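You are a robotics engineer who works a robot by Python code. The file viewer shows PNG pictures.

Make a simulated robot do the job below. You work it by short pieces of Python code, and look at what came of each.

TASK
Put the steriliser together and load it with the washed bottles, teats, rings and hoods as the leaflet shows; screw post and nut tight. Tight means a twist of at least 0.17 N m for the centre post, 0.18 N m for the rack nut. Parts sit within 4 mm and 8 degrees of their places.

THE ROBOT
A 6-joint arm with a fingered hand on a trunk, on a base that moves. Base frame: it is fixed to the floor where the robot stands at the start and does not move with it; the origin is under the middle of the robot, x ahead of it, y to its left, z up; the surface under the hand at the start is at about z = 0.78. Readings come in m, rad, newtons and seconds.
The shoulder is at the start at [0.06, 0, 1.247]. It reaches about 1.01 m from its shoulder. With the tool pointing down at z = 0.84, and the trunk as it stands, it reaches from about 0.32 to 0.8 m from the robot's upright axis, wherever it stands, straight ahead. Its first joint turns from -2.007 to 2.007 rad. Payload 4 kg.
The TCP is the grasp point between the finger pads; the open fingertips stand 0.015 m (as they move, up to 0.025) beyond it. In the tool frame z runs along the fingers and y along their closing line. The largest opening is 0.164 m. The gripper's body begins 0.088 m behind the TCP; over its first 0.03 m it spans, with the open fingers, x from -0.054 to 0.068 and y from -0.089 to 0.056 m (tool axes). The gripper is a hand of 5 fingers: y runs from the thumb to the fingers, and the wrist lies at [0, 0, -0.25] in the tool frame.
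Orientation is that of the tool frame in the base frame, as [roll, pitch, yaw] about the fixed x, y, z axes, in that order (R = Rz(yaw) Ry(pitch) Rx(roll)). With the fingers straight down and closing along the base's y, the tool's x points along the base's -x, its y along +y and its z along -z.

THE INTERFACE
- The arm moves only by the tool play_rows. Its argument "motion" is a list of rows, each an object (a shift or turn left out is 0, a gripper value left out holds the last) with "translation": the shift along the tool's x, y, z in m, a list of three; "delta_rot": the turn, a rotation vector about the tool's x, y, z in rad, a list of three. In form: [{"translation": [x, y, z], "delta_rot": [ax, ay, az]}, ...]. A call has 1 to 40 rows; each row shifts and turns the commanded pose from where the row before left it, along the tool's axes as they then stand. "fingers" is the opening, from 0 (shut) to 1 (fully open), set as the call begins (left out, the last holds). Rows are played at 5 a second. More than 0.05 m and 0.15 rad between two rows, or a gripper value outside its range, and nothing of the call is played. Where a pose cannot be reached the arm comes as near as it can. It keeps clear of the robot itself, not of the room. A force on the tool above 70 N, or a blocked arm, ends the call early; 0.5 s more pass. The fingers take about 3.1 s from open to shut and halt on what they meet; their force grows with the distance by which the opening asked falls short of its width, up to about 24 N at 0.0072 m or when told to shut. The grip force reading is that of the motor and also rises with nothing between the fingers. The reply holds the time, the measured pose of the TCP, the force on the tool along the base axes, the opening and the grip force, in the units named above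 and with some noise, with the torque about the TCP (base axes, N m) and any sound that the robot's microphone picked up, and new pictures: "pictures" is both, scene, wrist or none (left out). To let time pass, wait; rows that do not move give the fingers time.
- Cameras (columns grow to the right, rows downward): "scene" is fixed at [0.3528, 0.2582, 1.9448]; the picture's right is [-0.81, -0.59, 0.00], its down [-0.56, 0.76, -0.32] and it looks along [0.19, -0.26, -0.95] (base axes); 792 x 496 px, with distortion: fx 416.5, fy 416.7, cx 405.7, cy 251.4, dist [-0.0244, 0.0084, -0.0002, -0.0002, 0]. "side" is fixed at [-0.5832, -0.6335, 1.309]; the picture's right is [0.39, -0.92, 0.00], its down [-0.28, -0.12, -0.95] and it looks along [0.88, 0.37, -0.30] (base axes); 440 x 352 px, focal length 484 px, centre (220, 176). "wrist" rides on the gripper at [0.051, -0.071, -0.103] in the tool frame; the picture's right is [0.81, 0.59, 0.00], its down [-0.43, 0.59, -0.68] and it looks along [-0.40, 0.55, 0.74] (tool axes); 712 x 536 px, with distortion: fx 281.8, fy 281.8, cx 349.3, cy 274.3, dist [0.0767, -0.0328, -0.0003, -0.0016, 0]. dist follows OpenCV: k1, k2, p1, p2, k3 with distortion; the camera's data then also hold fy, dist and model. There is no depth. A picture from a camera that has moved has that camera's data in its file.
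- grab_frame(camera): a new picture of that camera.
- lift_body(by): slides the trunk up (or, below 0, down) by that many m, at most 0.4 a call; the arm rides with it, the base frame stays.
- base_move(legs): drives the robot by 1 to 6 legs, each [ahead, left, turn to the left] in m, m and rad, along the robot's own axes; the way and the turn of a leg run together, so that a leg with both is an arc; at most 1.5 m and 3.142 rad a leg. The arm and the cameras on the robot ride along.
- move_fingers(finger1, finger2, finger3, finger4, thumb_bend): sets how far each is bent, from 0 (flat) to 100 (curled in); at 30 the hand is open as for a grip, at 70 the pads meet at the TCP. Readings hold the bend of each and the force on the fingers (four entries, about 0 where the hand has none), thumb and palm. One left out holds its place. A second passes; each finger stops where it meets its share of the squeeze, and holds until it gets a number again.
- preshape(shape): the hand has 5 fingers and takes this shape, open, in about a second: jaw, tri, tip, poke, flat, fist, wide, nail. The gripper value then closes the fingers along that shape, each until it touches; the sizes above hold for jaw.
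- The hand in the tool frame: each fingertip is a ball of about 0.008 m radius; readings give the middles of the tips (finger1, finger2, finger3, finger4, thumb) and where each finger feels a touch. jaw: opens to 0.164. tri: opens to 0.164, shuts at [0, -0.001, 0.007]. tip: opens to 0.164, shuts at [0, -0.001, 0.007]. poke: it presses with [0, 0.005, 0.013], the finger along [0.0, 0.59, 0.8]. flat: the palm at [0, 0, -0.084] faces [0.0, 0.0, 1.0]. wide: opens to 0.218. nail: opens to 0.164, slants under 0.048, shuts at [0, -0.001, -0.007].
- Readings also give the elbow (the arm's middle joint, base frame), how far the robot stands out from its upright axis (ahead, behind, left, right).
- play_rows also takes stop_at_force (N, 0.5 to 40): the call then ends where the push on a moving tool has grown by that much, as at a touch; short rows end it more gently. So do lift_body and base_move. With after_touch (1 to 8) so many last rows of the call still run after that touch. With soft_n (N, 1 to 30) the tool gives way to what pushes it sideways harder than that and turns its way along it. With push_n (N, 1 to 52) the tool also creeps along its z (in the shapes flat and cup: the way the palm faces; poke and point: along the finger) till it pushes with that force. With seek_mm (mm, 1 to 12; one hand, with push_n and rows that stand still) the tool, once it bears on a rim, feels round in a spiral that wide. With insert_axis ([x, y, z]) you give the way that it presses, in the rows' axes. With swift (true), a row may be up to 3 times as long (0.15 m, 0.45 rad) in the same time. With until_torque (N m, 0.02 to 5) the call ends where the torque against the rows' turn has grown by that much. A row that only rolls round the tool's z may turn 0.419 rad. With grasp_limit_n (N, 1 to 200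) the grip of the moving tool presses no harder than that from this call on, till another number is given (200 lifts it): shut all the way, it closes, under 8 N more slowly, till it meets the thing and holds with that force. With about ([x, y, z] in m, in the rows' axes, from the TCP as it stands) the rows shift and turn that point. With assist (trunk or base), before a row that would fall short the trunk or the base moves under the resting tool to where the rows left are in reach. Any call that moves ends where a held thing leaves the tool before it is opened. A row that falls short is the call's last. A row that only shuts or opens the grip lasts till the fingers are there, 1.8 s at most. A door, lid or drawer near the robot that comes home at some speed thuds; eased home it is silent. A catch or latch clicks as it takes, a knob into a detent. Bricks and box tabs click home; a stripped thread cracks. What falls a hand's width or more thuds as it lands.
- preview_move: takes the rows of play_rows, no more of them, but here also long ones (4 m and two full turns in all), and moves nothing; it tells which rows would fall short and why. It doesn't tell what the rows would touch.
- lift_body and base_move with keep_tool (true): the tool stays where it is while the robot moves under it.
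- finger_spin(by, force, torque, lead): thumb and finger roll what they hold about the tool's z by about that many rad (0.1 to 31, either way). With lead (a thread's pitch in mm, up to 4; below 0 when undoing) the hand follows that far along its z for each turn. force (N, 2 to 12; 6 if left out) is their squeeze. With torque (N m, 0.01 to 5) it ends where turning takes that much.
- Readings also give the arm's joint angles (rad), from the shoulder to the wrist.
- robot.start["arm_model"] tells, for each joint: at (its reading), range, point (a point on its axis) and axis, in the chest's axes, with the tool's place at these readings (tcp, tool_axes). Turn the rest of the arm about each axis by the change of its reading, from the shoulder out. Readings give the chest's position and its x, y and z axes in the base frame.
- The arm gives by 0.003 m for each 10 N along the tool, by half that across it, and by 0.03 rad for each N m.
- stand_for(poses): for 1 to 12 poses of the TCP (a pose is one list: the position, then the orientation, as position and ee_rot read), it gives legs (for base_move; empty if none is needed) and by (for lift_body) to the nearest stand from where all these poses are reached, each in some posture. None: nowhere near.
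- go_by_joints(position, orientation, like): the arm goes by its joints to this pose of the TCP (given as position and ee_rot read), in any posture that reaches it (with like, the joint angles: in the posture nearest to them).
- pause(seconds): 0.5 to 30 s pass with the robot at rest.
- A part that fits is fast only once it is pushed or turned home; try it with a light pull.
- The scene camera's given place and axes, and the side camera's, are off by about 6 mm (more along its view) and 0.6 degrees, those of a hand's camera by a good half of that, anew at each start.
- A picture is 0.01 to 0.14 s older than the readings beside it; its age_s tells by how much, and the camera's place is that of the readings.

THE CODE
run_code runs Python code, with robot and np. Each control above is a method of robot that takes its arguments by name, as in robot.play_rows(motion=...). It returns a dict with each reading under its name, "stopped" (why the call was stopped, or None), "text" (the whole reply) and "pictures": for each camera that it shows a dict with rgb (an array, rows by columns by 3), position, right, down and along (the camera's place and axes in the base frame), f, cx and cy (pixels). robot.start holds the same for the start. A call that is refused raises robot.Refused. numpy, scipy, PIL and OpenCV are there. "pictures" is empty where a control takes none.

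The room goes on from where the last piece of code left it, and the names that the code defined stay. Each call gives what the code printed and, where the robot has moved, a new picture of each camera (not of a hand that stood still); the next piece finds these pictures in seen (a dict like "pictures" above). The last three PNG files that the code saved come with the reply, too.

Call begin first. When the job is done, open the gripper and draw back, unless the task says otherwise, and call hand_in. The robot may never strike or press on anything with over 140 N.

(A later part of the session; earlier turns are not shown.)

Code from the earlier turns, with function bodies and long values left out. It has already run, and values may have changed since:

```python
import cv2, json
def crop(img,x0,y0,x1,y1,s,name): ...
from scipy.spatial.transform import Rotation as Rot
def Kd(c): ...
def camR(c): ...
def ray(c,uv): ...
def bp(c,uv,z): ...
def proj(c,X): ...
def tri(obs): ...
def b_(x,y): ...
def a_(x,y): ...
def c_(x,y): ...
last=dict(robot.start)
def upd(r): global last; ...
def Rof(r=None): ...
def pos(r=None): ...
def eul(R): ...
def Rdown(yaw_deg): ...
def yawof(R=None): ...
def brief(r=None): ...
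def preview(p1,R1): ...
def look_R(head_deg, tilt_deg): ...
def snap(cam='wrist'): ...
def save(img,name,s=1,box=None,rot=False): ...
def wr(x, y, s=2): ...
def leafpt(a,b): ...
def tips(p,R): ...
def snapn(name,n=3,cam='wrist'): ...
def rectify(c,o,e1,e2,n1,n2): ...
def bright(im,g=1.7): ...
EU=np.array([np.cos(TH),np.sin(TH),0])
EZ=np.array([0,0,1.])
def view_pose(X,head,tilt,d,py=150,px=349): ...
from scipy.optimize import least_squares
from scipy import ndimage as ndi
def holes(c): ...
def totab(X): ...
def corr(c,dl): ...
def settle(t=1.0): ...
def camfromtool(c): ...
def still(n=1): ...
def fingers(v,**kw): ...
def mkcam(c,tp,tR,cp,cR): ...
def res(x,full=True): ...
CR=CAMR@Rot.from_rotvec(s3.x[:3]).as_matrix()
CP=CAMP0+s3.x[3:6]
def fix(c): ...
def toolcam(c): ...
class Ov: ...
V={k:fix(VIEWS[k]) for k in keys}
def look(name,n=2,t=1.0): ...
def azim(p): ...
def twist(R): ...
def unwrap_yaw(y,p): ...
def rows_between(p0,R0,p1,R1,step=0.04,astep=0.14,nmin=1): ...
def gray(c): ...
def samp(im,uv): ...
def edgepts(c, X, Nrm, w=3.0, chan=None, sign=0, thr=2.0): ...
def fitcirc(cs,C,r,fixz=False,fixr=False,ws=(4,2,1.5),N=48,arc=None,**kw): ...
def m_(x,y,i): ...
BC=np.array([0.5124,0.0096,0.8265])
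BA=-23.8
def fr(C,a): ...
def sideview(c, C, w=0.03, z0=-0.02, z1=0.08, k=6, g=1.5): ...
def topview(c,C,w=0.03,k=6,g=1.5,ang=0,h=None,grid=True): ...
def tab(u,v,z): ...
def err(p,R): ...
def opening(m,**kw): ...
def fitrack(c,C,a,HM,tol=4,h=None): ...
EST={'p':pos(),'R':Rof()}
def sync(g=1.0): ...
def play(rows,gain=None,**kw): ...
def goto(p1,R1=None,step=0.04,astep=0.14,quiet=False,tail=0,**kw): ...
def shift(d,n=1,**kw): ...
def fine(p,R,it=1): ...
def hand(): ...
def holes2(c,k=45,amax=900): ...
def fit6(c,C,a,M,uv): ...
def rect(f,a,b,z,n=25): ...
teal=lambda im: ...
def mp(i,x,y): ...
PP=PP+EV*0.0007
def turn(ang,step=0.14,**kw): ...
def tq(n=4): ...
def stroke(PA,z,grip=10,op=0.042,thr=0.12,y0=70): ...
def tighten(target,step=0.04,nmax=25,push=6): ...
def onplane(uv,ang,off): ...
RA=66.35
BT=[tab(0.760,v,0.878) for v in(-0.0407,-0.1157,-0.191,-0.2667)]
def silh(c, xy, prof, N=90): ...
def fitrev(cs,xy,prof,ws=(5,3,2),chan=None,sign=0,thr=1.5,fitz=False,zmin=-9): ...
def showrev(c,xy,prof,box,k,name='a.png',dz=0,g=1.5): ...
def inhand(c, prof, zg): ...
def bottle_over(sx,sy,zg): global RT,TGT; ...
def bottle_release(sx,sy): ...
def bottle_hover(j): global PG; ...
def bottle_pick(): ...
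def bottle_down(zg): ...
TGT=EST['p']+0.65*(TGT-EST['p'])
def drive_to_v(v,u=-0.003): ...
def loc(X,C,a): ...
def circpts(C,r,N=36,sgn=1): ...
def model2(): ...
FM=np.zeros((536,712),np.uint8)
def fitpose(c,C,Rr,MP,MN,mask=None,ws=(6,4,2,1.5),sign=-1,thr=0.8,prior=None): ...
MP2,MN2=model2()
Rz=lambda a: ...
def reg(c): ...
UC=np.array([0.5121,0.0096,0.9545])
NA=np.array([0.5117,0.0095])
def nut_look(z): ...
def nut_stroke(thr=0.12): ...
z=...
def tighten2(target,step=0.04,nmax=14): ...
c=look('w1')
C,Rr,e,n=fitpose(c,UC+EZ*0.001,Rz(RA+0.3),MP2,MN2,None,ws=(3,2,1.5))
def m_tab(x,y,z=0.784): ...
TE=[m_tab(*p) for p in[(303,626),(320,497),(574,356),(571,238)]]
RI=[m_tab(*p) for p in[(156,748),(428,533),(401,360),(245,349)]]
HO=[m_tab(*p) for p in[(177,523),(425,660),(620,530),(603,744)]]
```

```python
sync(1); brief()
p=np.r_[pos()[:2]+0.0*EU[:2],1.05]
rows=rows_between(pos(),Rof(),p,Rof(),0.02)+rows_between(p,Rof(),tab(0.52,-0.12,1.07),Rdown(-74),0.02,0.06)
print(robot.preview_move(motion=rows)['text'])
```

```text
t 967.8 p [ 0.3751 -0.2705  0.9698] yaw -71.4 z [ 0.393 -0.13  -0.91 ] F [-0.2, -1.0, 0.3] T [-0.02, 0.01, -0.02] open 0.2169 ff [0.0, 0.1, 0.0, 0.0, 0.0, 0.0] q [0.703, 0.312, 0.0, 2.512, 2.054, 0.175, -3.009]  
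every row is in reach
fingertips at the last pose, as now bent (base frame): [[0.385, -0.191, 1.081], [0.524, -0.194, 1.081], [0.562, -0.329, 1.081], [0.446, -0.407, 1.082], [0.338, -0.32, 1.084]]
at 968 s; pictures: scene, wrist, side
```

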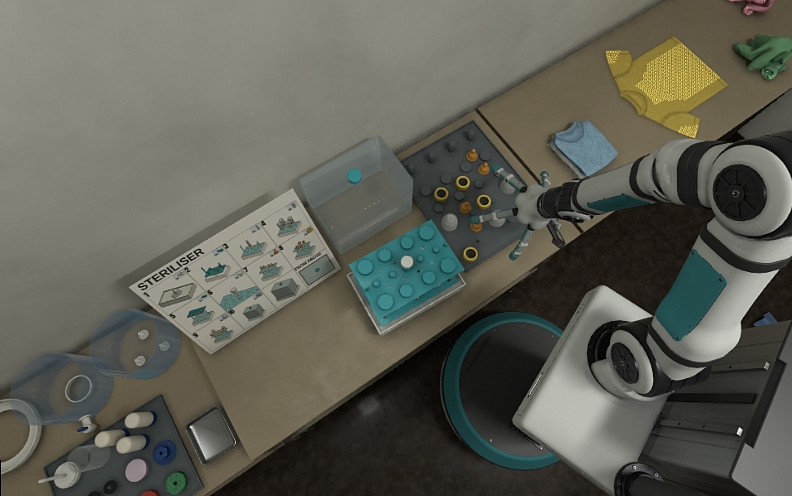

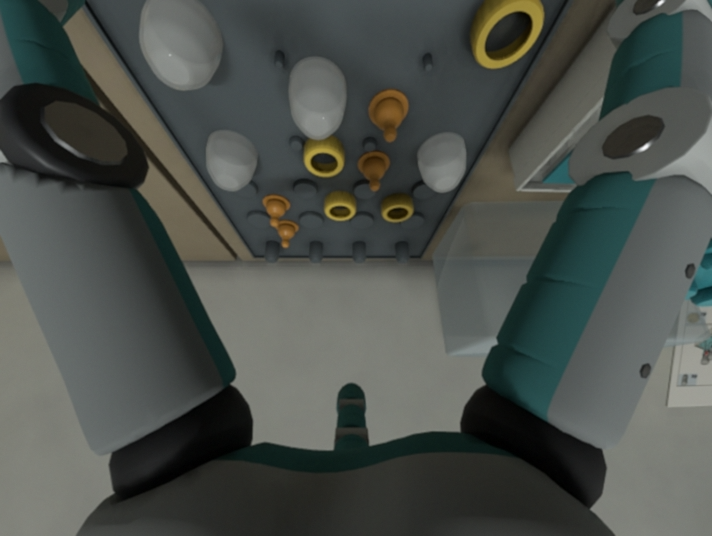

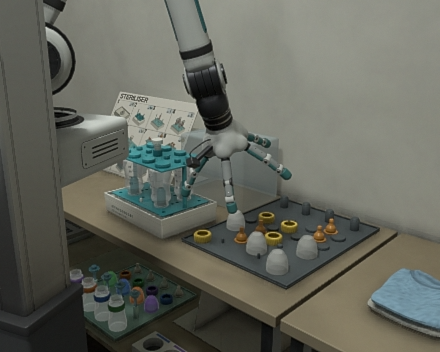

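```python
play(rows,gain=1); brief(); settle(); sync(1); look('m5',2,0)
TPROF=[(0.784,0.018),(0.787,0.018),(0.7875,0.0127),(0.797,0.0125),(0.803,0.0098),(0.808,0.0050),(0.812,0.0048),(0.817,0.0055),(0.821,0.0045),(0.823,0.002)]
RPROF=[(0.784,0.0217),(0.800,0.0217),(0.803,0.0200)]
HPROF=[(0.784,0.0243),(0.790,0.0242),(0.800,0.023),(0.812,0.0207),(0.822,0.0165),(0.828,0.0105),(0.829,0.008)]
orange=lambda im:im[...,0]-im[...,2]
ks=['m0','m1','m2','m4','m5','p0','p1']
def vis(c,X):
    u=proj(c,X); return 10<u[1]<330 and abs(u[0]-355)<190-0.25*max(u[1]-100,0)
for nm,L,pr,ch in[('teat',TE,TPROF,orange),('ring',RI,RPROF,orange),('hood',HO,HPROF,None)]:
    for j in range(4):
        cs=[V[k] for k in ks if vis(V[k],L[j]+EZ*0.01)]
        x,e,n=fitrev(cs,L[j],pr,chan=ch,sign=-1,fitz=True); print(nm,j,x,totab(x)[:2],e,n,len(cs)); L[j]=np.r_[x[:2],0.784]
o=Ov(V['m4'],(120,0,560,260),4)
for L,pr in[(TE,TPROF),(RI,RPROF),(HO,HPROF)]:
    for X in L:
        for q in o.px(silh(o.c,X,pr)[2]): o.d.rectangle([q[0]-.7,q[1]-.7,q[0]+.7,q[1]+.7],fill='red')
o.save('a.png')
```

```text
t 970.9 p [ 0.4502 -0.2873  1.0705] yaw -74.1 z [-0.01  -0.004 -1.   ] F [-0.4, 0.3, -0.4] T [0.01, 0.02, 0.02] open 0.2169 ff [0.1, 0.0, 0.1, 0.0, 0.0, 0.0] q [0.546, 0.344, 0.0, 1.97, -0.009, 0.833, -0.817]  
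teat 0 [ 0.446  -0.2597  0.0006] [ 0.5073 -0.095 ] 0.54 542 7
teat 1 [ 0.5047 -0.2899  0.0005] [ 0.5727 -0.1038] 0.52 560 7
teat 2 [ 0.5285 -0.4347  0.0007] [ 0.6437 -0.2322] 0.51 560 7
teat 3 [ 0.5847 -0.4532  0.0005] [ 0.7028 -0.2308] 0.51 555 7
ring 0 [ 0.4106 -0.1701  0.0006] [ 0.4439 -0.0225] 0.76 487 7
ring 1 [ 0.4689 -0.3346  0.0011] [ 0.554  -0.1579] 0.75 548 7
ring 2 [ 0.555  -0.3509  0.0015] [ 0.6406 -0.1444] 0.51 560 7
ring 3 [ 0.5863 -0.2795  0.0014] [ 0.6461 -0.0666] 0.73 560 7
hood 0 [ 0.5141 -0.2176  0.0026] [ 0.5573 -0.0325] 0.51 550 7
hood 1 [ 0.4076 -0.3117  0.002 ] [ 0.4886 -0.1569] 0.5 530 7
hood 2 [ 0.4361 -0.4252  0.0024] [ 0.5535 -0.2543] 0.52 530 7
hood 3 [ 0.3391 -0.3825  0.0023] [ 0.4478 -0.2466] 0.55 476 7
at 972 s; pictures: scene, wrist, side, a.png
```

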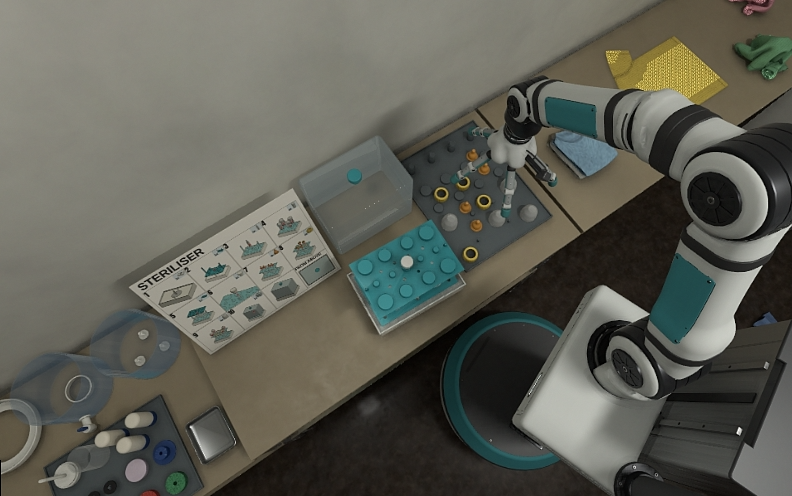

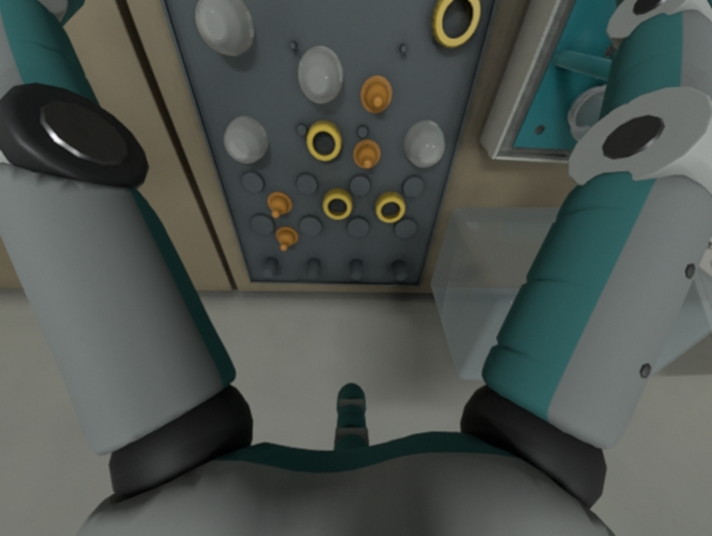

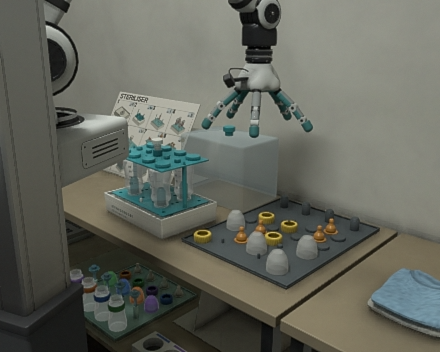

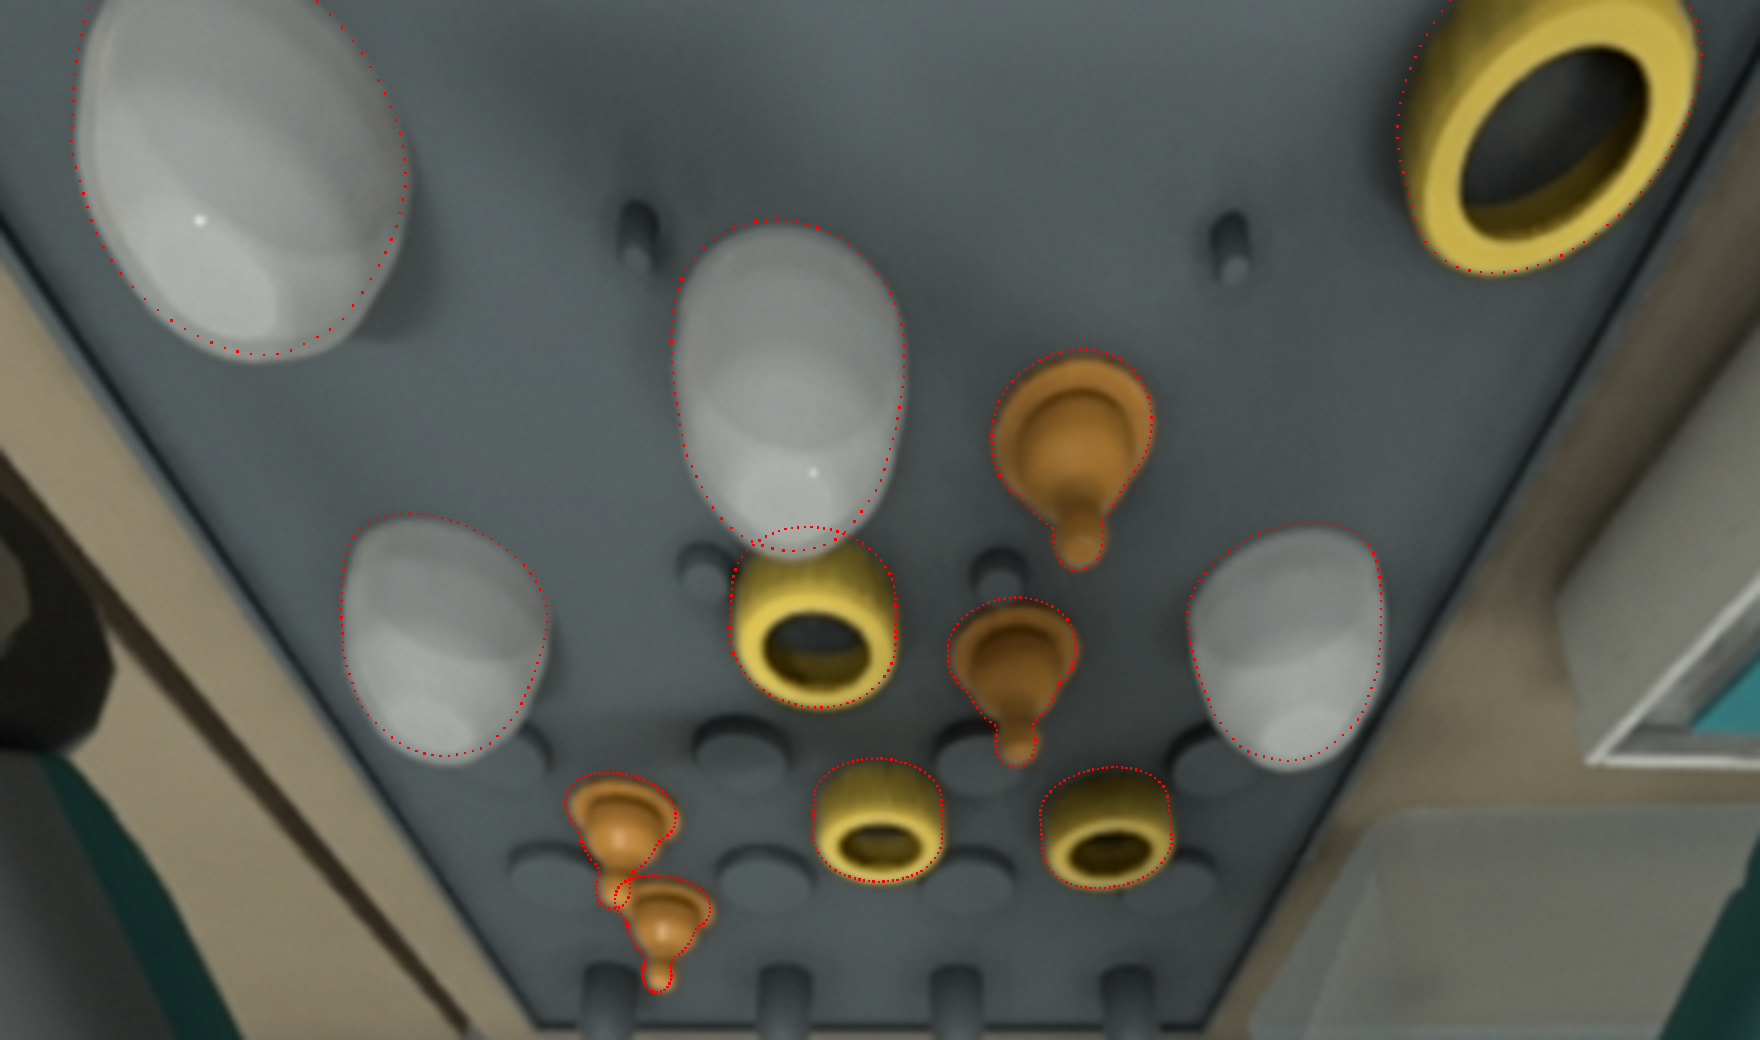

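```python
def refine_prof(L,pr,ch,par,x0,w=2):
    E=[]
    for X in L:
        for k in ks:
            c=V[k]
            if not vis(c,X+EZ*0.01): continue
            xx,_,_=fitrev([c],X,pr,chan=ch,sign=-1,ws=(3,2))
            O,n,p=silh(c,xx,pr); im=c['rgbf']; g=im.mean(2) if ch is None else ch(im); s=np.arange(-w-1,w+1.01,0.25)
            G=-ndi.gaussian_filter1d(samp(g,p[:,None]+s[None,:,None]*n[:,None]),2.5,axis=1,order=1)*4
            j=np.argmax(G[:,4:-4],1)+4; ok=(G[np.arange(len(j)),j]>2)&(j>4)&(j<len(s)-5)
            d=np.linalg.norm(X-c['position'])/282
            E+= [(z,o*d*1000) for z,o in zip(O[ok,2],s[j][ok])]
    E=np.array(E); zs=np.array(pr)[:,0]; i=np.argmin(abs(E[:,:1]-zs[None]),1)
    return [(z,round(float(np.median(E[i==q,1])),2) if (i==q).sum()>5 else None,int((i==q).sum())) for q,z in enumerate(zs)]
TPROF=[(z+0.0006,r) for z,r in TPROF]; RPROF=[(0.7846,0.0212),(0.801,0.0212),(0.8042,0.0198)]
HPROF=[(0.7846,0.0240),(0.791,0.0240),(0.802,0.023),(0.814,0.0207),(0.824,0.0165),(0.8305,0.0105),(0.8315,0.008)]
for L,pr,ch in[(TE,TPROF,orange),(RI,RPROF,orange),(HO,HPROF,None)]: print(refine_prof(L,pr,ch,None,None))
def finger_spheres(rt):
    a=(rt-17)/14
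    P_=[np.array([47,-92.]),np.array([49.5,-37])+a*np.array([10,-1]),np.array([35,-8])+a*np.array([12.5,-1]),np.array([rt,7.])]
    if rt>100: P_=[np.array([47,-92.]),np.array([83,-51.]),np.array([103,-28.]),np.array([118,-10.])]
    rr=[12,12,9.5,8.5]; out=[]
    for i in range(3):
        for t in np.linspace(0,1,5): out.append(np.r_[P_[i]*(1-t)+P_[i+1]*t,rr[i]*(1-t)+rr[i+1]*t])
    return np.array(out)/1000
def hand_spheres(shape,op):
    rt=op*500+8; S_=[]
    for j,a in enumerate([-18,54,126,198,270]):
        f=finger_spheres(118 if(shape=='tri' and j in(0,3)) else rt); a=np.radians(a)
        S_.append(np.c_[f[:,0]*np.cos(a),f[:,0]*np.sin(a),f[:,1],f[:,2]])
    S_.append([[0,0,-0.115,0.05],[0,0,-0.16,0.05],[0.055,-0.076,-0.11,0.025],[0.035,-0.05,-0.13,0.012]])
    return np.concatenate(S_)
def d_rev(Q,X,pr):
    pr=np.array(pr); zs=np.linspace(pr[0,0],pr[-1,0],25); rs=np.interp(zs,pr[:,0],pr[:,1]); zs=zs-pr[0,0]+X[2]
    h=np.hypot(Q[:,0]-X[0],Q[:,1]-X[1])
    return np.hypot(np.maximum(h[:,None]-rs[None],0),Q[:,2:3]-zs[None]).min(1)
def d_box(Q,C,a,hx,hy,z0,z1):
    A=(Q-C)@Rz(a); return np.linalg.norm(np.maximum(np.c_[abs(A[:,0])-hx,abs(A[:,1])-hy,np.maximum(z0-Q[:,2],Q[:,2]-z1)],0),axis=1)
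UC=np.array([0.5118,0.0096,0.9553]); UA=66.55; up=fr(UC,UA)
SP=[up(x,0,0) for x in(0.040,-0.040,0.0852,-0.0852)]
MPG=[up(a*0.0318,b*0.0518,0) for a,b in((1,-1),(-1,-1),(1,1),(-1,1))]
LP=[up(a*0.0876,b*0.0498,0) for a,b in((1,-1),(-1,-1),(1,1),(-1,1))]
OBJ={}
for j in range(4):
    OBJ['teat%d'%j]=(TE[j]+EZ*0.0006,TPROF);OBJ['ring%d'%j]=(RI[j]+EZ*0.0006,RPROF);OBJ['hood%d'%j]=(HO[j]+EZ*0.0006,HPROF)
    OBJ['sp%d'%j]=(SP[j],[(0,0.0087),(0.0076,0.007)]);OBJ['mp%d'%j]=(MPG[j],[(0,0.017),(0.0076,0.0155)]);OBJ['lp%d'%j]=(LP[j],[(0,0.020),(0.0076,0.0185)])
    OBJ['matpeg%d'%j]=(np.r_[BT[j][:2],0.784],[(0,0.012),(0.036,0.012)])
    OBJ['disc%d'%j]=(m_tab(186+151*j,268+4*j),[(0,0.0175),(0.007,0.0175)]);OBJ['disc2%d'%j]=(m_tab(183+151*j,410+4*j),[(0,0.015),(0.007,0.015)])
OBJ['nut']=(UC,[(0,0.013),(0.017,0.013),(0.0171,0.009),(0.031,0.009),(0.0311,0.015),(0.045,0.015)])
for j,s_ in enumerate((1,-1)): OBJ['rod%d'%j]=(up(s_*0.111,0,0),[(0,0.003),(0.010,0.003)])
for j,p in enumerate([(331,552),(483,555)]): OBJ['stub%d'%j]=(m_tab(*p),[(0,0.007),(0.008,0.007)])
for j,p in enumerate([m_tab(479,711),np.r_[PP[:2],0.784]]): OBJ['pin%d'%j]=(p,[(0,0.0035),(0.013,0.0035)])
def clearance(p,yaw,shape,op,skip=(),sweep=0.06):
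    S_=hand_spheres(shape,op); Q0=np.array(p)+S_[:,:3]@Rdown(yaw).T
    Q=np.concatenate([Q0+EZ*dz for dz in np.arange(0,sweep+1e-6,0.02)]); rad=np.tile(S_[:,3],len(Q)//len(S_))
    D={k:(d_rev(Q,X,pr)-rad).min() for k,(X,pr) in OBJ.items() if k not in skip and np.hypot(*(X[:2]-p[:2]))<0.17 and abs(X[2]-p[2])<0.12}
    D['lid']=(d_box(Q,tab(0.745,0.16,0),-23,0.09,0.13,0.78,0.985)-rad).min()
    if p[2]<0.95:
        D['base']=(d_box(Q,np.r_[BC[:2],0],BA,0.094,0.135,0.78,0.836)-rad).min(); D['rack']=(d_box(Q,np.r_[UC[:2],0],BA,0.078,0.12,0.78,1.0)-rad).min()
    D['wall']=(0.845-Q@EU-rad).min()
    k=min(D,key=D.get); return D[k],k
def yawscan(p,shape,op,skip=(),show=True):
    mid=azim(p)-90; ys=np.arange(np.ceil((mid-160)/4)*4,mid+160,4); r=[clearance(p,y,shape,op,skip) for y in ys]; d=np.array([q[0] for q in r])
    pk=[i for i in range(len(ys)) if d[i]>=d[max(i-1,0)] and d[i]>=d[min(i+1,len(ys)-1)] and d[i]>0]
    pk=sorted(pk,key=lambda i:-min(d[i],0.012)+abs(ys[i]-mid)*1e-5)[:4]
    if show: print('   ',[(int(ys[i]),round(d[i]*1000,1),r[i][1]) for i in pk] or ('none',round(d.max()*1000,1)))
    return (ys[pk[0]],d[pk[0]]) if pk else (None,d.max())
for j in range(4):
    print('teat',j)
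    for sh in('tri','jaw'): yawscan(np.r_[TE[j][:2],0.8225],sh,0.026,['teat%d'%j])
for j in range(4):
    print('peg',j)
    for sh in('tri','jaw'): yawscan(SP[j]+EZ*0.038,sh,0.022)
```

```text
[(np.float64(0.7846000000000001), -0.32, 956), (np.float64(0.7876000000000001), -0.33, 606), (np.float64(0.7881), None, 0), (np.float64(0.7976000000000001), -0.82, 98), (np.float64(0.8036000000000001), -1.3, 148), (np.float64(0.8086000000000001), -0.37, 11), (np.float64(0.8126000000000001), 0.27, 47), (np.float64(0.8176), -0.39, 136), (np.float64(0.8216), -1.3, 198), (np.float64(0.8236), -1.86, 16)]
[(np.float64(0.7846), -0.36, 1028), (np.float64(0.801), -0.3, 639), (np.float64(0.8042), -0.69, 502)]
[(np.float64(0.7846), 0.0, 768), (np.float64(0.791), 0.35, 274), (np.float64(0.802), 0.31, 253), (np.float64(0.814), 0.32, 414), (np.float64(0.824), -0.63, 296), (np.float64(0.8305), -0.31, 93), (np.float64(0.8315), None, 0)]
teat 0
    [(-112, np.float64(18.5), 'stub0'), (-144, np.float64(14.4), 'base'), (-88, np.float64(15.9), 'teat1'), (-76, np.float64(15.7), 'teat1')]
    [(-144, np.float64(14.9), 'hood1'), (-72, np.float64(14.9), 'hood1'), (-216, np.float64(14.9), 'hood1'), (0, np.float64(14.9), 'hood1')]
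teat 1
    [(-128, np.float64(16.6), 'stub0'), (-76, np.float64(15.6), 'stub0'), (-168, np.float64(11.5), 'ring1'), (-220, np.float64(15.6), 'stub0')]
    [(-148, np.float64(15.6), 'stub0'), (-76, np.float64(15.6), 'stub0'), (-220, np.float64(15.6), 'stub0'), (-4, np.float64(15.6), 'stub0')]
teat 2
    [(-100, np.float64(18.5), 'teat1'), (-184, np.float64(14.8), 'hood2'), (-44, np.float64(18.8), 'teat3'), (-216, np.float64(18.2), 'disc23')]
    [(-100, np.float64(18.5), 'teat3'), (-172, np.float64(18.5), 'teat3'), (-28, np.float64(18.5), 'teat3'), (-244, np.float64(18.5), 'teat3')]
teat 3
    [(-140, np.float64(19.6), 'disc2'), (-80, np.float64(16.8), 'disc3'), (-168, np.float64(11.8), 'hood2'), (-212, np.float64(16.2), 'wall')]
    [(-152, np.float64(16.8), 'disc3'), (-80, np.float64(16.8), 'disc3'), (-224, np.float64(16.8), 'disc3'), (-8, np.float64(16.8), 'disc3')]
peg 0
    [(-96, np.float64(15.0), 'nut'), (48, np.float64(15.0), 'nut')]
    ('none', np.float64(-1.0))
peg 1
    [(-132, np.float64(15.0), 'nut'), (68, np.float64(9.2), 'nut'), (-248, np.float64(4.1), 'nut')]
    ('none', np.float64(-1.0))
peg 2
    [(-80, np.float64(13.8), 'rod0'), (-124, np.float64(17.8), 'sp2'), (-24, np.float64(15.7), 'rod0'), (-132, np.float64(17.8), 'sp2')]
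    [(-96, np.float64(15.7), 'rod0'), (-24, np.float64(15.7), 'rod0'), (-168, np.float64(15.7), 'rod0'), (48, np.float64(15.7), 'rod0')]
peg 3
    [(-96, np.float64(17.8), 'sp3'), (-84, np.float64(17.8), 'sp3'), (-104, np.float64(17.8), 'sp3'), (-80, np.float64(17.8), 'sp3')]
    [(-60, np.float64(15.7), 'rod1'), (-132, np.float64(15.7), 'rod1'), (12, np.float64(15.7), 'rod1'), (-204, np.float64(15.7), 'rod1')]
at 972 s; pictures: none, as the robot has not moved
```

```python
TPROF=[(0.7846,0.0177),(0.7876,0.0177),(0.788,0.0124),(0.7976,0.0118),(0.8036,0.0088),(0.8086,0.0047),(0.8126,0.0049),(0.8170,0.0052),(0.8205,0.004),(0.822,0.0015)]
RPROF=[(0.7846,0.0209),(0.801,0.0209),(0.8038,0.0195)]
def part_hover(X,pr,ch,yaw,zh,name='b.png'):
    R=Rdown(yaw)
    if np.hypot(*(EST['p'][:2]-X[:2]))>0.03:
        goto(np.r_[EST['p'][:2],max(EST['p'][2],1.08)],quiet=True)
        goto(np.r_[X[:2],1.08],R,quiet=True)
    goto(np.r_[X[:2],zh],R,step=0.03,quiet=True); fine(np.r_[X[:2],zh],R)
    c=look('hv',2,0); x,e,n=fitrev([c],X,pr,chan=ch,sign=-1); d=(x-X)[:2]
    print('hover: part off by',(d*1000).round(1),e,n,'tool off by',((pos()-X)[:2]*1000).round(1))
    u=proj(c,X+EZ*0.015); showrev(c,x,pr,(u[0]-70,u[1]-60,u[0]+70,u[1]+60),4,name)
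    ok=np.linalg.norm(d)<0.004 and e<0.8 and n>40
    # aim: mean of the map's place and this picture's offset from the tool
    tgt=0.5*(X[:2]+EST['p'][:2]+x[:2]-pos()[:2])
    return ok,tgt
upd(robot.preshape(shape='tri')); opening(0.028); settle(1.5)
ok,tgt=part_hover(TE[0],TPROF,orange,-112,0.865)
assert ok
goto(np.r_[tgt,0.8215],step=0.006,stop_at_force=2,quiet=True)
c=look('t0'); x,e,n=fitrev([c],TE[0],TPROF,chan=orange,sign=-1,fitz=True); print(x,e,n,pos()); hand()
showrev(c,x,TPROF,(280,170,430,300),5,dz=x[2])
```

```text
hover: part off by [-0.2  0.8] 0.24 74 tool off by [0.1 0.4]
[ 0.4469 -0.26   -0.0004] 0.25 64 [ 0.4476 -0.261   0.8219]
open 0.0281 grip 0.0 ff [0.0, 0.0, 0.1, 0.0, 0.0, 0.1] r [117.   22.4  21.4 115.6  22.2] z [-11.1   6.5   5.8  -8.1   7.6] F [0.0, 0.05, -0.04] T [0.02, 0.0, -0.02]
at 984 s; pictures: scene, wrist, side, b.png, a.png
```

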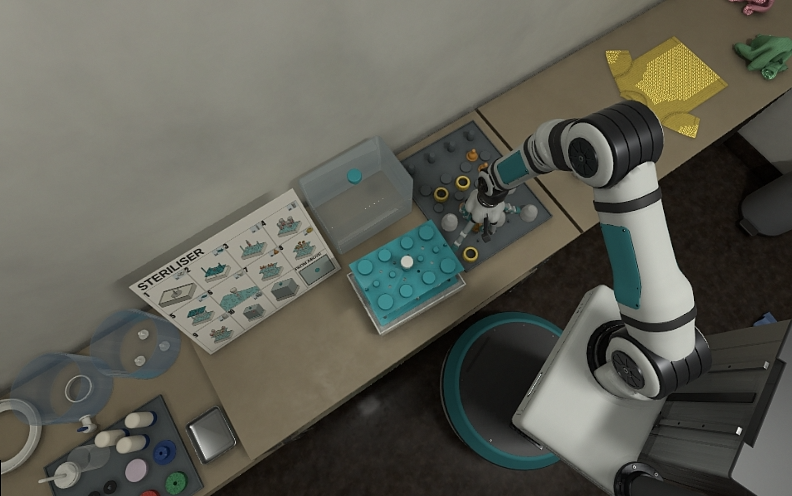

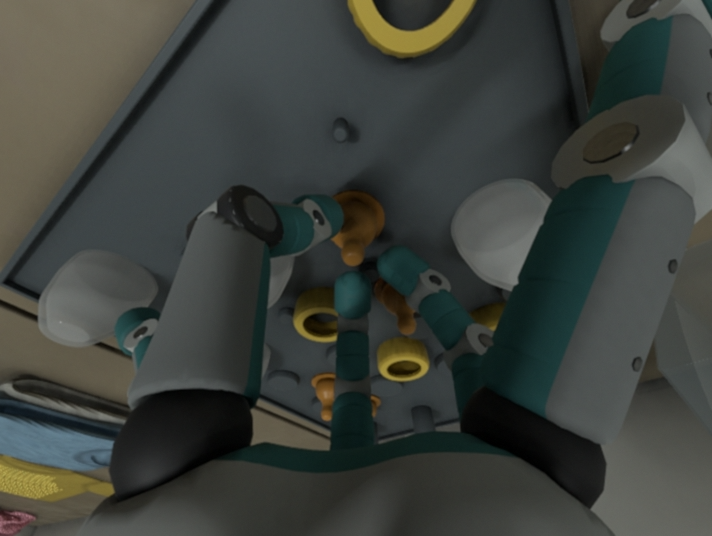

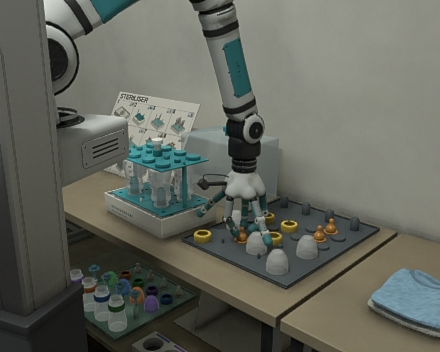

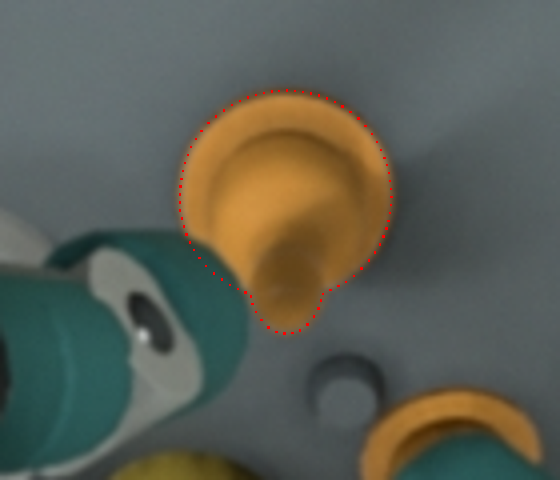

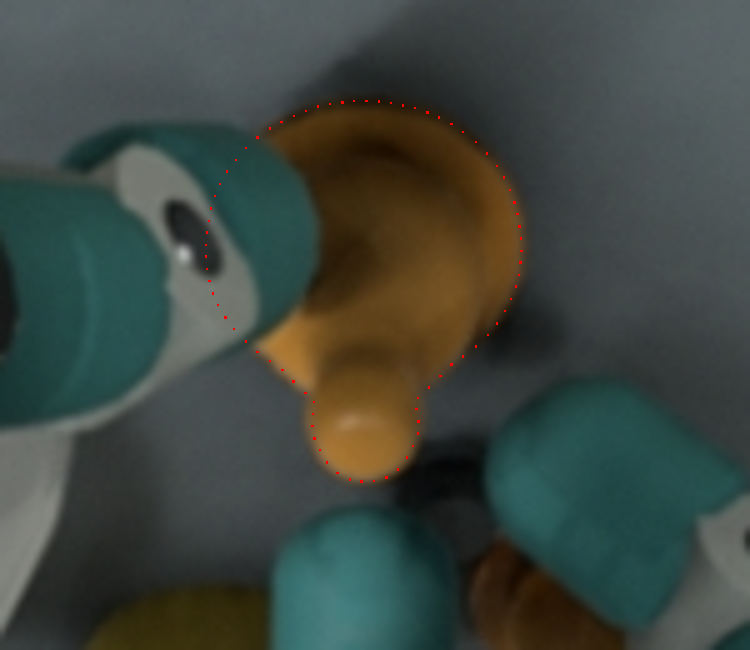

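```python
d=(x-pos()); shift([d[0]*0.8,d[1]*0.8,-0.0005]); settle(0.6)
fingers(0.0,grasp_limit_n=3); settle(1.5); hand(); print(last.get('touch')); c1=look('t1',2,0); zg=pos()[2]
shift([0,0,0.024],4); c=look('t2'); hand()
dz=pos()[2]-zg; pr=[(z+dz,r) for z,r in TPROF]
x,e,n=fitrev([c],pos(),pr,chan=orange,sign=-1); print((x-pos())[:2]*1000,e,n)
showrev(c1,c1['tp'],TPROF,(290,170,420,300),5,'a.png',g=1.9); showrev(c,pos(),pr,(290,170,420,300),5,'b.png',g=1.9)
```

```text
open 0.0048 grip 2.4 ff [0.0, 2.8, 2.0, 0.0, 3.9, 0.0] r [107.3  11.6  13.1 106.7  10.8] z [-2.1  8.4  6.8 -2.   6.8] F [0.05, -0.03, 0.26] T [0.03, -0.04, 0.03]
[None, [0.0022, 0.0046, 0.0084], [-0.0026, 0.0062, 0.0074], None, [-0.0012, -0.0052, 0.0066]]
open 0.0042 grip 2.6 ff [0.0, 3.3, 2.0, 0.0, 3.6, 0.1] r [107.3  11.6  13.  106.7  10.8] z [-2.1  8.4  6.8 -2.   6.8] F [0.07, -0.01, -0.19] T [0.0, 0.02, 0.01]
[-0.1337 -1.0606] 0.25 62
at 990 s; pictures: scene, wrist, side, a.png, b.png
```

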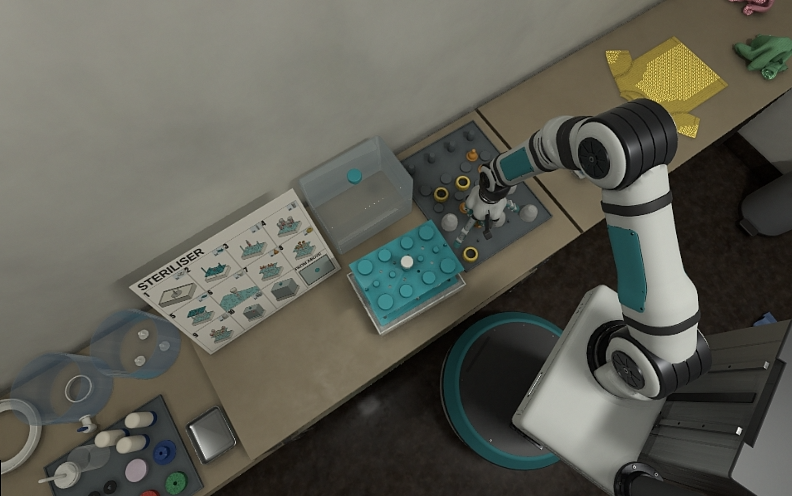

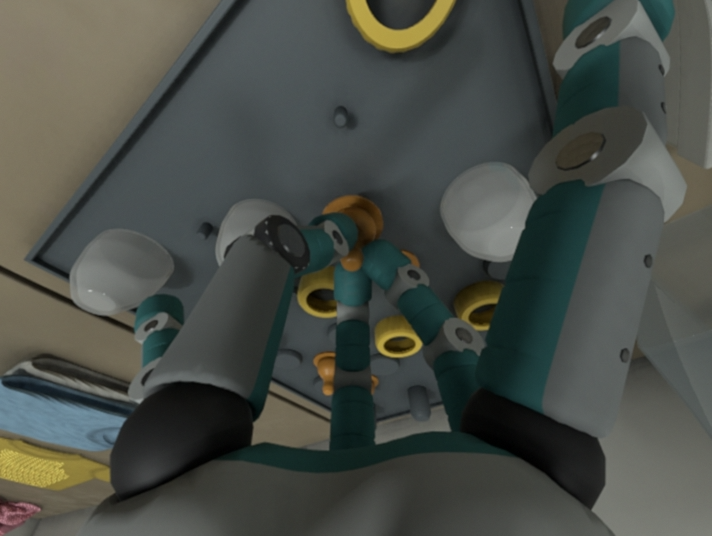

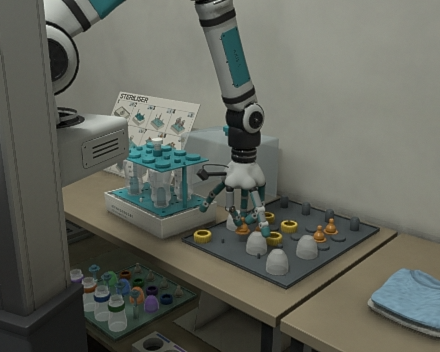

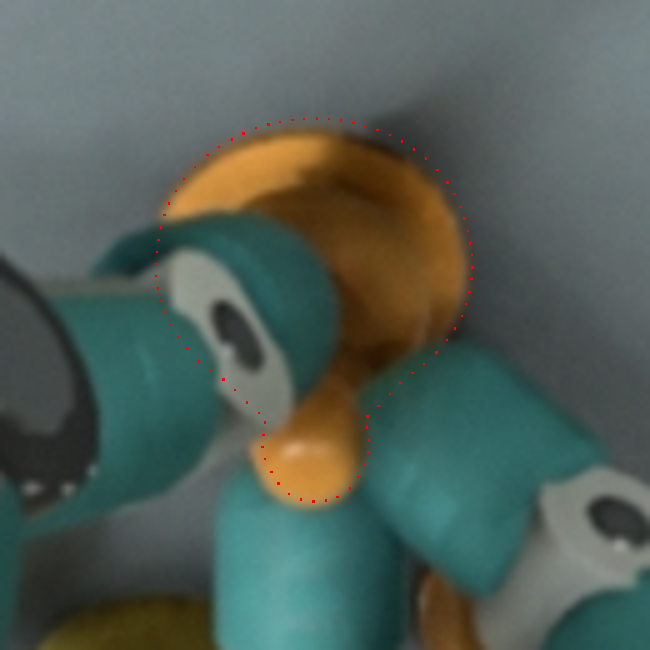

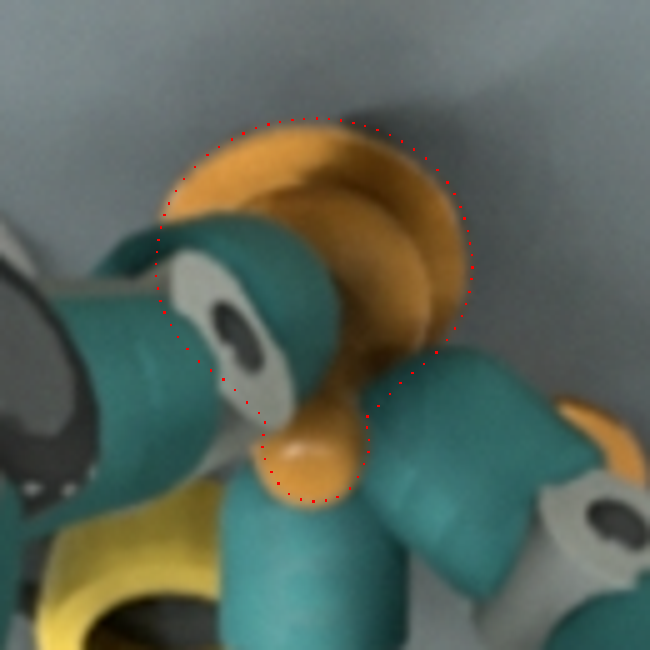

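```python
def hand_spheres(shape,op):
    rt=op*500+8; S_=[]
    for j,a in enumerate([-18,54,126,198,270]):
        a=np.radians(a)
        if shape=='tri' and j in(0,3):
            f=finger_spheres(118); f2=f.copy(); t=np.linspace(0,1,len(f)); f2[:,0]-=0.012*t; f2[:,1]+=0.009*t; f=np.r_[f,f2]
        else: f=finger_spheres(rt)
        S_.append(np.c_[f[:,0]*np.cos(a),f[:,0]*np.sin(a),f[:,1],f[:,2]])
    S_.append([[0,0,-0.115,0.05],[0,0,-0.16,0.05],[0.055,-0.076,-0.11,0.025],[0.035,-0.05,-0.13,0.012]])
    return np.concatenate(S_)
def handmask(c,shape):
    tc=toolcam(c); m=np.zeros((536,712),np.uint8); t=c['tips']
    for j,a in enumerate([-18,54,126,198,270]):
        rt=np.hypot(*t[j,:2])*1000; a=np.radians(a)
        if rt>100: continue
        for r_,z_,s_ in finger_spheres(rt):
            X=np.array([r_*np.cos(a),r_*np.sin(a),z_]); dd=(X-CP)@CR[:,2]
            if dd>0.02: u=proj(tc,X); cv2.circle(m,(int(u[0]),int(u[1])),int((s_+0.003)/dd*282+2),1,-1)
    if shape=='tri': cv2.fillPoly(m,[np.array([(470,400),(520,160),(560,0),(712,0),(712,536),(470,536)],np.int32)],1)
    m[385:]=1
    return m
def objmask(c,m,skip=()):
    for k,(X,pr) in OBJ.items():
        if k[:4] in('teat','ring','hood','nut') and X[2]>0.9 and k not in skip:
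            pr2=[(z-pr[0][0]+X[2],r+0.002) for z,r in pr]
            u=proj(c,X)
            if (X-c['position'])@camR(c)[:,2]>0.05 and -60<u[0]<770 and -60<u[1]<600:
                cv2.fillPoly(m,[silh(c,X,pr2)[2].astype(np.int32)],1)
    return m
def rackfit(c,shape,extra=None):
    m=objmask(c,handmask(c,shape))
    if extra is not None: cv2.fillPoly(m,[extra.astype(np.int32)],1)
    # 4 degrees of freedom: the rack lies level
    x=np.r_[UC,np.radians(UA)]
    for w in(4,3,2,1.5):
        M=Rz(np.degrees(x[3])); p,n,ok=edgepts(c,x[:3]+MP2@M.T,MN2@M.T,w,sign=-1,thr=0.8); ok&=samp(m.astype(float),p)<0.1
        s=least_squares(lambda y:((proj(c,y[:3]+MP2[ok]@Rz(np.degrees(y[3])).T)-p[ok])*n[ok]).sum(1),x,loss='cauchy',f_scale=0.4,x_scale=0.001); x=s.x
    return x[:3],np.degrees(x[3]),round(float(np.median(abs(s.fun))),2),int(ok.sum())
def part_over(peg,pr,ch,yaw,zg,shape,up_=0.025):
    global TGT,ZS
    R=Rdown(yaw); h=zg-pr[0][0]
    goto(np.r_[EST['p'][:2],0.90],step=0.02,quiet=True); goto(np.r_[EST['p'][:2],1.085],step=0.035,quiet=True)
    goto(np.r_[peg[:2],1.085],R,step=0.03,astep=0.1,quiet=True)
    p=peg+EZ*(h+up_); goto(p,R,step=0.015,quiet=True); fine(p,R)
    c=look('pv',2,0); hand(); pr2=[(z+pos()[2]-zg,r) for z,r in pr]
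    x,e,n=fitrev([c],pos(),pr2,chan=ch,sign=-1); print('in hand',((x-pos())[:2]*1000).round(1),e,n)
    sl=silh(c,x,[(z,r+0.002) for z,r in pr2])[2]
    C,a,e2,n2=rackfit(c,shape,sl); print('rack',C,round(a,2),e2,n2)
    pg=fr(C,a)(*loc(peg,UC,UA)); d=(pg-x)[:2]; print('d',(d*1000).round(1))
    o=Ov(c,(200,40,510,320),2.6,1.6)
    for q in o.px(silh(c,x,pr2)[2]): o.d.rectangle([q[0]-.7,q[1]-.7,q[0]+.7,q[1]+.7],fill='red')
    o.dots(C+MP2@Rz(a).T,'yellow'); o.save('a.png')
    TGT=EST['p'][:2]+d; ZS=EST['p'][2]+(C[2]+h-pos()[2])
    return e<0.8 and n>35 and n2>50 and e2<0.6 and np.linalg.norm(d)<0.005 and abs(C[2]-UC[2])<0.003
yawscan(SP[0]+EZ*0.037,'tri',0.022)
print(part_over(SP[0],TPROF,orange,-96,zg,'tri'))
```

```text
[(-96, np.float64(15.0), 'nut'), (48, np.float64(15.0), 'nut')]
open 0.0056 grip 3.4 ff [0.0, 3.0, 2.4, 0.0, 3.9, 0.0] r [107.3  11.3  12.5 106.7  10.8] z [-2.1  7.4  7.2 -2.   6.8] F [-0.12, 0.2, -0.01] T [-0.01, -0.02, -0.01]
in hand [ 0.5 -2.3] 0.24 61
rack [0.5112 0.01   0.9559] 66.52 0.29 259
d [-0.3  3.4]
True
at 1000 s; pictures: scene, wrist, side, a.png
```

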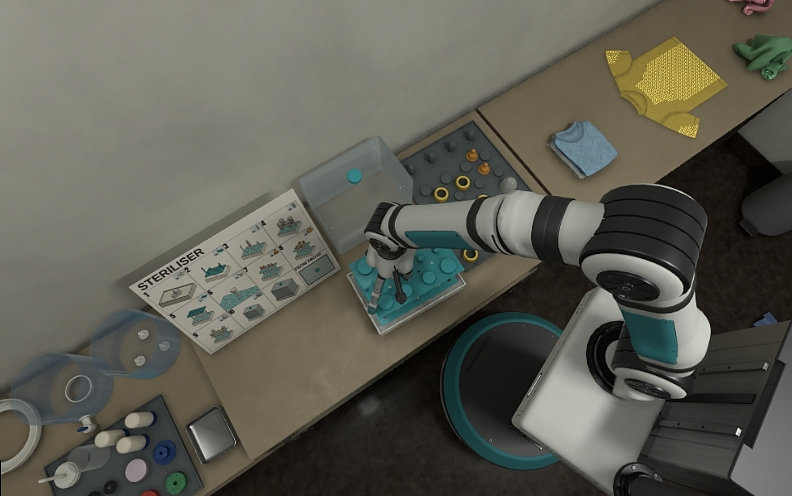

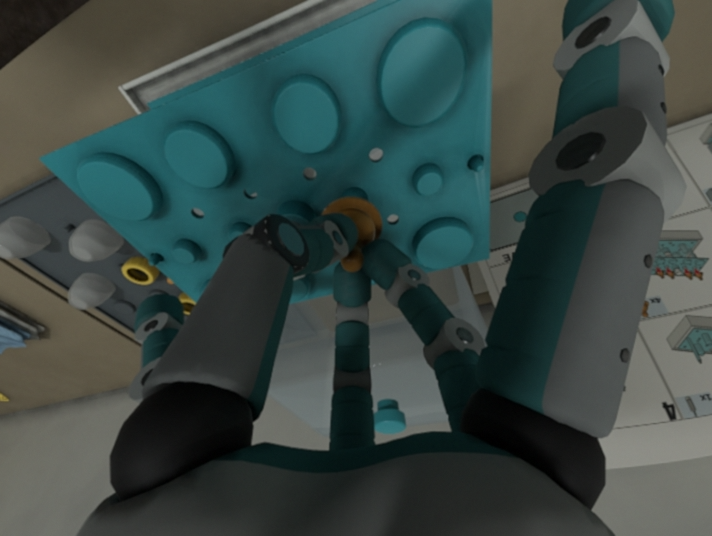

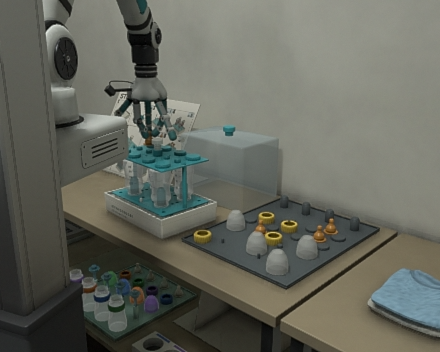

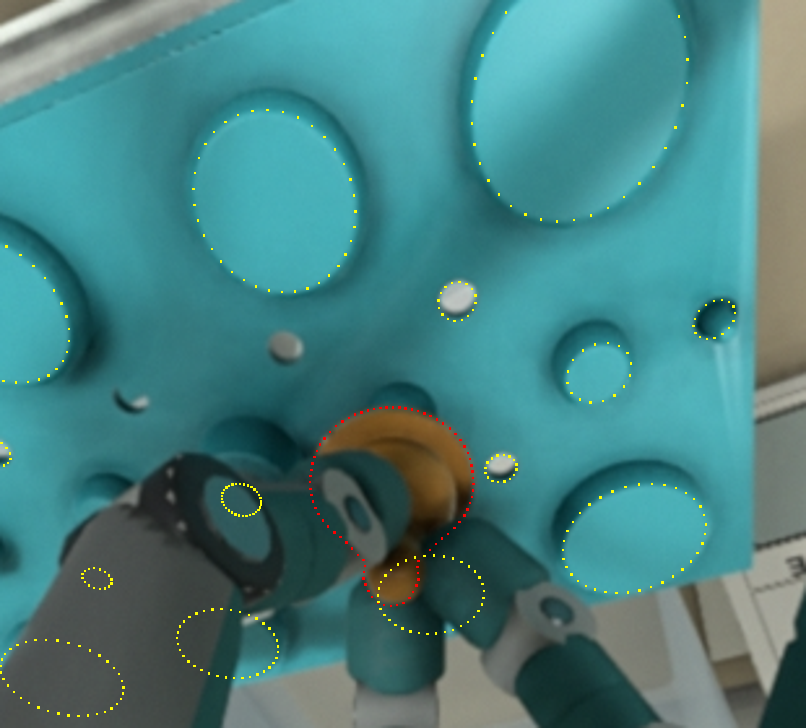

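```python
def part_down(pr,ch,zg,thr=2.0):
    goto(np.r_[TGT,ZS+0.012],step=0.006,quiet=True); settle(0.5)
    goto(np.r_[TGT,ZS-0.0003],step=0.0015,stop_at_force=thr,quiet=True); c=look('pd',2,0.7); hand(); print('z vs plan mm',round((pos()[2]-ZS)*1000,1))
    return c
def part_check(c,peg,pr,ch,shape,name,fitz=True):
    pr2=[(z-pr[0][0]+UC[2],r) for z,r in pr]
    C,a,e2,n2=rackfit(c,shape,silh(c,peg,[(z,r+0.003) for z,r in pr2])[2]); pg=fr(C,a)(*loc(peg,UC,UA))
    pr2=[(z-pr[0][0]+C[2],r) for z,r in pr]
    x,e,n=fitrev([c],pg,pr2,chan=ch,sign=-1,ws=(4,3,2)); print('check: off peg mm',((x-pg)[:2]*1000).round(1),e,n,'| rack',C,e2,n2)
    u=proj(c,pg+EZ*0.015); showrev(c,pg,pr2,(u[0]-70,u[1]-60,u[0]+70,u[1]+60),4,name,g=1.8)
    return (x-pg)[:2]
c=part_down(TPROF,orange,zg); part_check(c,SP[0],TPROF,orange,'tri','a.png')
```

```text
open 0.0055 grip 3.3 ff [0.1, 3.1, 2.5, 0.2, 3.6, 0.0] r [107.3  11.3  12.6 106.7  10.8] z [-2.1  7.4  6.2 -2.   6.8] F [0.23, -0.15, -0.18] T [0.04, -0.04, -0.04]
z vs plan mm -0.6
check: off peg mm [-0.4  0.7] 0.26 61 | rack [0.5122 0.0104 0.9557] 0.4 220
at 1004 s; pictures: scene, wrist, side, a.png
```

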